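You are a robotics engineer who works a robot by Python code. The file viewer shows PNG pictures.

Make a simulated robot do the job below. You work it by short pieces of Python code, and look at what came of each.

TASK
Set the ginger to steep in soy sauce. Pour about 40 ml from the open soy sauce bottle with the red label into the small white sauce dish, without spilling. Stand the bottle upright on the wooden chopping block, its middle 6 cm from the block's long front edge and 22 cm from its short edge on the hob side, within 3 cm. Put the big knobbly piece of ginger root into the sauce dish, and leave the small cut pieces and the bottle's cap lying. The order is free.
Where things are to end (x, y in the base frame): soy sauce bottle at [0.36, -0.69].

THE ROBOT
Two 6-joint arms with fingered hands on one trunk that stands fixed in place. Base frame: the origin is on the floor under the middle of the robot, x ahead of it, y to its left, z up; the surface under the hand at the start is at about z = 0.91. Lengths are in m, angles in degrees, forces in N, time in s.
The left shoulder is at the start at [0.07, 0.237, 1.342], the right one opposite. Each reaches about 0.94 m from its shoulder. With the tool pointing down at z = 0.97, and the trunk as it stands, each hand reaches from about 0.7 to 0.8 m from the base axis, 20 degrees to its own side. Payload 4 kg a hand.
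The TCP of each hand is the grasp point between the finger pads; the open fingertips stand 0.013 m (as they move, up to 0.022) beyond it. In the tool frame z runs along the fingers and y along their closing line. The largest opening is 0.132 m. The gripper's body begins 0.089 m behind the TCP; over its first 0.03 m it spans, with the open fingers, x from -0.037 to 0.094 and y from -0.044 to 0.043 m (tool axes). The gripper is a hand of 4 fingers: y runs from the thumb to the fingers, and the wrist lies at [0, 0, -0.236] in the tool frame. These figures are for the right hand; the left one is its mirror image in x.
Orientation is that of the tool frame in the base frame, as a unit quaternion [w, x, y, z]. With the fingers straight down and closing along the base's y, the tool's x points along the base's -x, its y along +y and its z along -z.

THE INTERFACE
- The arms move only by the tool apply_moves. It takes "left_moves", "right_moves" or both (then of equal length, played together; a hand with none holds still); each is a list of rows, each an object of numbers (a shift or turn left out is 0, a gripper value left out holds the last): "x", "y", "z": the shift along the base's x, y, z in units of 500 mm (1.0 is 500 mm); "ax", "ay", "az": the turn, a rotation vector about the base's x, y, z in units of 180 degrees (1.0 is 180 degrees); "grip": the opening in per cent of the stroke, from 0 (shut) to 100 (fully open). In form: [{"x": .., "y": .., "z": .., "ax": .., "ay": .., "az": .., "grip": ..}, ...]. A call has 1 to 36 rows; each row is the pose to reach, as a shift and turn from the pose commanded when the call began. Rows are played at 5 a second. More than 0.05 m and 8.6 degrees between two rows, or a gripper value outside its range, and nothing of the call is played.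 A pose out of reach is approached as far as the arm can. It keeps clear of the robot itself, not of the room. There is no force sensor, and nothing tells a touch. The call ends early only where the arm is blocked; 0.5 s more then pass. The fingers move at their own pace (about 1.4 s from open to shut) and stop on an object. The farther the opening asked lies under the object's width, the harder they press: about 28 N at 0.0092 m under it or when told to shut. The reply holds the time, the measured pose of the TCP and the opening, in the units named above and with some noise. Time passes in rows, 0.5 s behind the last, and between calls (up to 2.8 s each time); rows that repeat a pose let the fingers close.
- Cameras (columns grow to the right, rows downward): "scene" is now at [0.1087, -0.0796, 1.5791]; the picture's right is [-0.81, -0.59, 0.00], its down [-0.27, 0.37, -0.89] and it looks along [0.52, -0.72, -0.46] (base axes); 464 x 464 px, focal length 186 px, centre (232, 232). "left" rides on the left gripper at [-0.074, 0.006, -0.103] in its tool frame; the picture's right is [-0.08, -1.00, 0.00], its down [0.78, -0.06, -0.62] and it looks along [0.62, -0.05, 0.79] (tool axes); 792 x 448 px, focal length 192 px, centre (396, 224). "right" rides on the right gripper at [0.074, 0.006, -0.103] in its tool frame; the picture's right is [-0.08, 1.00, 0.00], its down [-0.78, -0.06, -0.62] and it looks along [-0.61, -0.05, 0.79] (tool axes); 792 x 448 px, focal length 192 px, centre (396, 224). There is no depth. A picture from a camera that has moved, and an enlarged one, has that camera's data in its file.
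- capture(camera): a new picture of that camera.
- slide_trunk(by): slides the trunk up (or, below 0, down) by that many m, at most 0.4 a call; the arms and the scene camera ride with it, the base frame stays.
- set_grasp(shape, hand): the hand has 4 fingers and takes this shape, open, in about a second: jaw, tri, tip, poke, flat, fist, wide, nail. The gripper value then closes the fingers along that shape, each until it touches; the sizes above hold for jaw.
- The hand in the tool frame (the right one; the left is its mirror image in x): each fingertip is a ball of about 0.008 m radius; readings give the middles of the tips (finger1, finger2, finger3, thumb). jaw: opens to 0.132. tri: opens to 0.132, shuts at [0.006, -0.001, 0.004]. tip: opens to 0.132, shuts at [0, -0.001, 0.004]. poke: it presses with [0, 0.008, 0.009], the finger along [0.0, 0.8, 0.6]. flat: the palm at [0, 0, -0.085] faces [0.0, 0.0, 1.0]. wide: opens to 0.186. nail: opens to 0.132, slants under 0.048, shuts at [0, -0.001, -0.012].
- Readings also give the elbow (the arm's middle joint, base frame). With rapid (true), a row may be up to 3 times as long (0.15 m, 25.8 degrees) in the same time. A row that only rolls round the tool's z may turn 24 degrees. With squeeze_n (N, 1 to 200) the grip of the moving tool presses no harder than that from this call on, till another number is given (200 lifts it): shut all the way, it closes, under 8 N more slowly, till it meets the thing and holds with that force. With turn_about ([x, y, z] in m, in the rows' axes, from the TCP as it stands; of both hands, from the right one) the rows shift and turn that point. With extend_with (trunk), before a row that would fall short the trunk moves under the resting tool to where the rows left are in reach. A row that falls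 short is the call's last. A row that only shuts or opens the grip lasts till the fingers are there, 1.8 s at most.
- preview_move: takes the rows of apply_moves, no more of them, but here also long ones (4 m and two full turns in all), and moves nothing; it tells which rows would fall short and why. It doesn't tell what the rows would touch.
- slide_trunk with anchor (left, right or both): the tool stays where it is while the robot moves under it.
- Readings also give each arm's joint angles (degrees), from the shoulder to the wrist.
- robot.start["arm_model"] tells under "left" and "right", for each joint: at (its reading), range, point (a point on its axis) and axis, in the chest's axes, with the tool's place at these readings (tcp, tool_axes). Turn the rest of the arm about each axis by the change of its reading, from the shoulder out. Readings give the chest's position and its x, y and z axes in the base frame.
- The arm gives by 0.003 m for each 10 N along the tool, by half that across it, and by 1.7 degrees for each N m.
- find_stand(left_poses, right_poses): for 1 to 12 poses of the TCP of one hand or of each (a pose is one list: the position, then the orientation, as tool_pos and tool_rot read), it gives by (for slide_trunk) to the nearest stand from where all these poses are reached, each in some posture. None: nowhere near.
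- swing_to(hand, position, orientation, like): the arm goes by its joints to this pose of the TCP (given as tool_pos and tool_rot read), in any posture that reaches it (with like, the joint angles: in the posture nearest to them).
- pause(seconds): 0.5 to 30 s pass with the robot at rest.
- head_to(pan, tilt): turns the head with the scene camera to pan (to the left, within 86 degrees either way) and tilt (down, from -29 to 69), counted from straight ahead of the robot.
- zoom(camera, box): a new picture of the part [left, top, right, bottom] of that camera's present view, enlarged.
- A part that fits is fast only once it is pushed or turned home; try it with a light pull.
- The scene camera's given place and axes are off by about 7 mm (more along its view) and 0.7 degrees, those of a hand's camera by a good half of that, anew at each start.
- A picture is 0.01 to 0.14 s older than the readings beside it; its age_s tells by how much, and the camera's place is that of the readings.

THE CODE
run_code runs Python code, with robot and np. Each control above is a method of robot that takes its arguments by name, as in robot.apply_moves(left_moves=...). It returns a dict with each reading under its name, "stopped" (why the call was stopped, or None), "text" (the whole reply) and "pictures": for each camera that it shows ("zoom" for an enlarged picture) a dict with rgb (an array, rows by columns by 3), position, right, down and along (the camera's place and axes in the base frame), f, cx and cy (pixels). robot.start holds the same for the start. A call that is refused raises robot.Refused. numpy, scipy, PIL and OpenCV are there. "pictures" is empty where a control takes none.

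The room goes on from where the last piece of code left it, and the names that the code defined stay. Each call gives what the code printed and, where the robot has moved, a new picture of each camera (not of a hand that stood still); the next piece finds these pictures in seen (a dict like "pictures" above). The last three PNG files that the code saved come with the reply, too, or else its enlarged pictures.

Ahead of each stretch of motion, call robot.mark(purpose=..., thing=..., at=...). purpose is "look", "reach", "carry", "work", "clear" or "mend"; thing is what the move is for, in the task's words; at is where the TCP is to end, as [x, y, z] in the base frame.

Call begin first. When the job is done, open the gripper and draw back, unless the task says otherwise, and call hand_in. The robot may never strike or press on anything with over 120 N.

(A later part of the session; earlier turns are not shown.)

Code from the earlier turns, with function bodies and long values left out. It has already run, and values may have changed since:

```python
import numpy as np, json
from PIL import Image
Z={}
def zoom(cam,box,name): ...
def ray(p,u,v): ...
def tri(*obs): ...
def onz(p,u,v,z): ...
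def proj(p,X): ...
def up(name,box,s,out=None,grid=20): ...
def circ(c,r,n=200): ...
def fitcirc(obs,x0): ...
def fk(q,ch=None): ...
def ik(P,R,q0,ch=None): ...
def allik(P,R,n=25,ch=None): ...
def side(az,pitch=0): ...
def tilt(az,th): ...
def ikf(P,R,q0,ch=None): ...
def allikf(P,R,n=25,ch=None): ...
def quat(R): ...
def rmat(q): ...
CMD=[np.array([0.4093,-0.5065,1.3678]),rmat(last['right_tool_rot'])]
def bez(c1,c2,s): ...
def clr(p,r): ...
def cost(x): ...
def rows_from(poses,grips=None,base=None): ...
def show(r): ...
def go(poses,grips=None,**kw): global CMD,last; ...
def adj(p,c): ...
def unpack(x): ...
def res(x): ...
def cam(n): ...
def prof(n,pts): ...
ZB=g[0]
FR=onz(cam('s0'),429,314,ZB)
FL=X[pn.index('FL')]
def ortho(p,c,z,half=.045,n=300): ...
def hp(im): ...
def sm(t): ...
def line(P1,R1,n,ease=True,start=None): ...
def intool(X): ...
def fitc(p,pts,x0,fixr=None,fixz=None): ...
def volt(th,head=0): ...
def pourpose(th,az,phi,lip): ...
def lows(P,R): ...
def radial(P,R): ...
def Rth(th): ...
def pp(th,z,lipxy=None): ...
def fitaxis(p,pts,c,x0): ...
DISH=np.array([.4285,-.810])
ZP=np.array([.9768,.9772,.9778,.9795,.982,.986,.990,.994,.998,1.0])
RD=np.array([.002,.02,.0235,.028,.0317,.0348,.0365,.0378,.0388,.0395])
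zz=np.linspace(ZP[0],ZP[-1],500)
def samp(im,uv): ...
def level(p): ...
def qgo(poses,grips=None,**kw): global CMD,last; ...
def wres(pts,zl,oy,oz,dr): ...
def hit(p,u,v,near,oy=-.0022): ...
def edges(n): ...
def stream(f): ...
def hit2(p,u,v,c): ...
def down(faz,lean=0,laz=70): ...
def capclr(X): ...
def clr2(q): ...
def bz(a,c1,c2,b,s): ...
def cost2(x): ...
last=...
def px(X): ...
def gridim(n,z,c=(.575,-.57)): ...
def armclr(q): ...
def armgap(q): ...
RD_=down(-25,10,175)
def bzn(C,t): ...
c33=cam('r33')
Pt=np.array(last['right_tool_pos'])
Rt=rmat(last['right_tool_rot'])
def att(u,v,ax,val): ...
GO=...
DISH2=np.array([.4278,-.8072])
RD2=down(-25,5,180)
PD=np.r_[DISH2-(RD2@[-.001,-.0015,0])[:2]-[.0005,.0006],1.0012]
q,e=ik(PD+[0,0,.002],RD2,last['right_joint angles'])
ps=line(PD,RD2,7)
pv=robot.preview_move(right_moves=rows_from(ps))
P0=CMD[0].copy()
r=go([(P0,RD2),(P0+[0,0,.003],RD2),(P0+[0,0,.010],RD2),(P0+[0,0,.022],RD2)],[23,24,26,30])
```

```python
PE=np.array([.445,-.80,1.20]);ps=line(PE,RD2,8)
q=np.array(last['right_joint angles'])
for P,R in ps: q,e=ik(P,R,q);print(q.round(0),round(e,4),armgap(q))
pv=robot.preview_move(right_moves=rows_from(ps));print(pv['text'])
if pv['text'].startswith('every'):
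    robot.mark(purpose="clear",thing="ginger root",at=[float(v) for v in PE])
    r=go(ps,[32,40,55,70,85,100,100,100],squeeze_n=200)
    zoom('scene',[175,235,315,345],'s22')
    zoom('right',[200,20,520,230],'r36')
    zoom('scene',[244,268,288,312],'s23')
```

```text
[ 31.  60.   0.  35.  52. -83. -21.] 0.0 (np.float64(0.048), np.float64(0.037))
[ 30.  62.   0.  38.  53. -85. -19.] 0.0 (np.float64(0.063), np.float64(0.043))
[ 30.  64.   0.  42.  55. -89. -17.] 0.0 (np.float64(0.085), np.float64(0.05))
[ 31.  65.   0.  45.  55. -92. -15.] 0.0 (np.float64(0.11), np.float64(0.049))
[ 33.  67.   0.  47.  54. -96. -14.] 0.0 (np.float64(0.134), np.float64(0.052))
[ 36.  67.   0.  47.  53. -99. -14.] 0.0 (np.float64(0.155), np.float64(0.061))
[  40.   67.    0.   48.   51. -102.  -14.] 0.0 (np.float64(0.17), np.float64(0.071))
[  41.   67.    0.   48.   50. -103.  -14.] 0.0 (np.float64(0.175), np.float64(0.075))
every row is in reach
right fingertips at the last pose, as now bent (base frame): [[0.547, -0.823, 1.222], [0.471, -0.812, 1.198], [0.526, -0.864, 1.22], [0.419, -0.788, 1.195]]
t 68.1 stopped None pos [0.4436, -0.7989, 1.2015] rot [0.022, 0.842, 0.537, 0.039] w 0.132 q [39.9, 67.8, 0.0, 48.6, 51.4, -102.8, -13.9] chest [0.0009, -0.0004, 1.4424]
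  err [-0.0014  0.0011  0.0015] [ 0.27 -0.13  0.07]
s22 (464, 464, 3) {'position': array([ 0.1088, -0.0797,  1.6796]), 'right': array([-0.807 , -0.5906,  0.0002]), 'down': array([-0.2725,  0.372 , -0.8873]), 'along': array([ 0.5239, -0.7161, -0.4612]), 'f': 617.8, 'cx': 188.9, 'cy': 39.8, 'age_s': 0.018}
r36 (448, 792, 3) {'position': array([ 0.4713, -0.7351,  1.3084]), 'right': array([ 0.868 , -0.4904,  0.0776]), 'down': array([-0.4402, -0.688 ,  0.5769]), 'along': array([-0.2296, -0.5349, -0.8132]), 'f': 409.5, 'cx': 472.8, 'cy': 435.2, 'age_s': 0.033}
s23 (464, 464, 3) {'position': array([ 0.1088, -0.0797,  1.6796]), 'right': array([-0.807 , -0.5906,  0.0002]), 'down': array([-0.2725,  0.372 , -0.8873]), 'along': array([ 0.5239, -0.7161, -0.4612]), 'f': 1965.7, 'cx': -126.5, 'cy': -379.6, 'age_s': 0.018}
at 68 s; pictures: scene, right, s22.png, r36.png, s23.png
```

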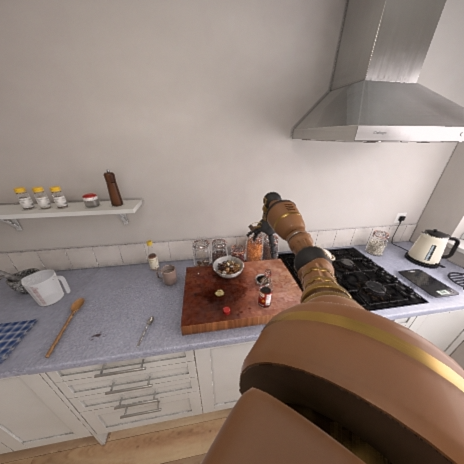

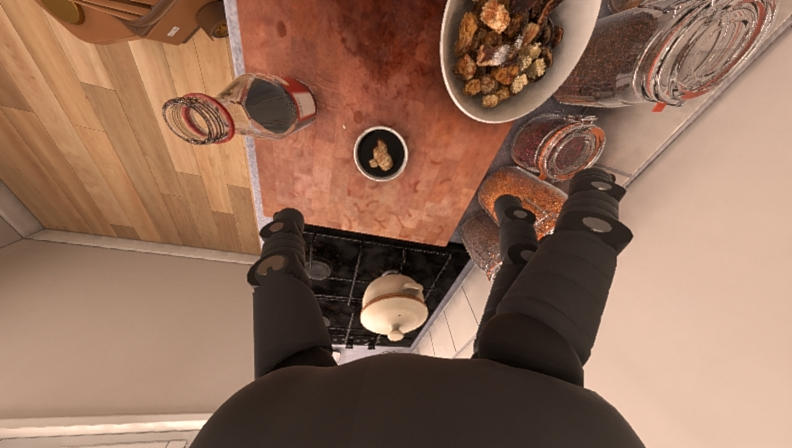

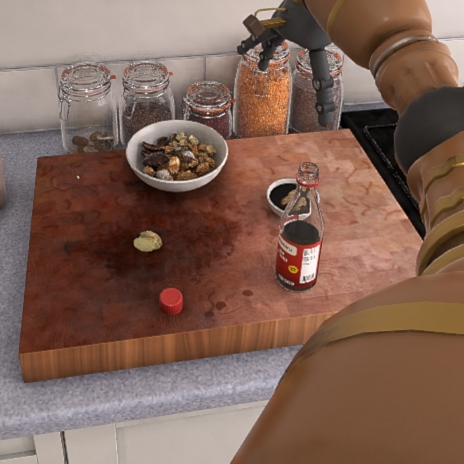

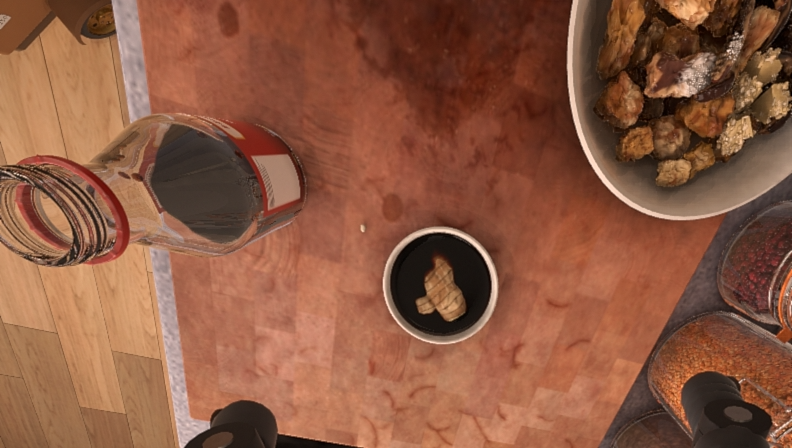

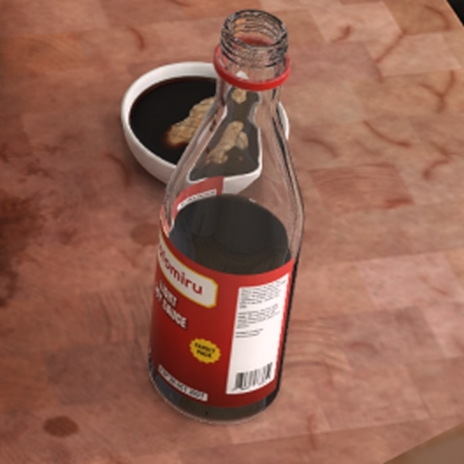

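```python
b=fitc(cam('s23'),[(149,375),(165,405),(205,425),(245,420),(272,400)],[.36,-.69,ZB,.03],fixz=ZB+.002)[0];print('base',b)
m=onz(cam('s23'),254,30,1.167);print('mouth',m)
print('from hob edge',(b[:2]-FR[:2])@e if np.ndim(e) else None)
ee=(FL-FR)[:2]/np.linalg.norm((FL-FR)[:2]);print((b[:2]-FR[:2])@ee,(b[:2]-FR[:2])@np.array([ee[1],-ee[0]]))
zoom('scene',[200,280,232,312],'s24')
Image.fromarray(np.hstack([Z['s17']['rgb'],Z['s24']['rgb']])).save('o.png')
```

```text
base [ 0.3607 -0.6898  0.9672  0.0283]
mouth [ 0.3595 -0.6895  1.167 ]
from hob edge None
0.21536633890654627 0.06357871322924112
s24 (464, 464, 3) {'position': array([ 0.1088, -0.0797,  1.6796]), 'right': array([-0.807 , -0.5906,  0.0002]), 'down': array([-0.2725,  0.372 , -0.8873]), 'along': array([ 0.5239, -0.7161, -0.4612]), 'f': 2702.8, 'cx': 464.0, 'cy': -696.0, 'age_s': 0.018}
at 68 s; pictures: s24.png, o.png
```

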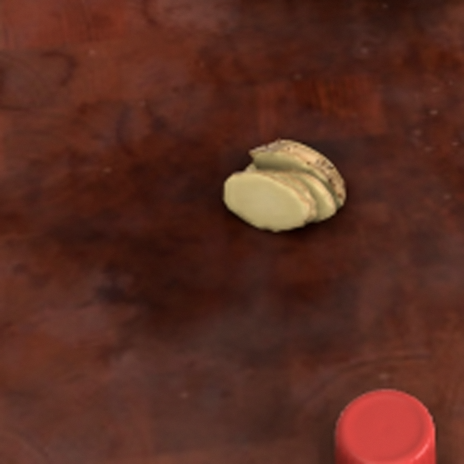

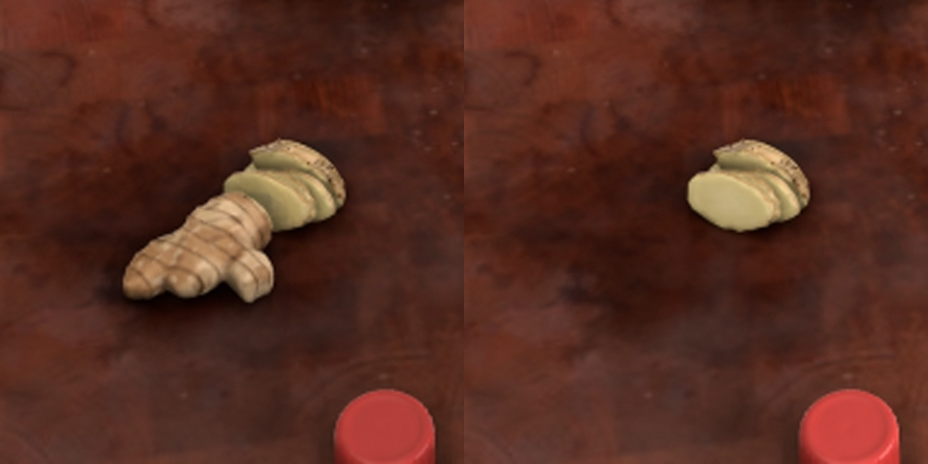

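Request:
hand_in()

```text
Handed in.
```

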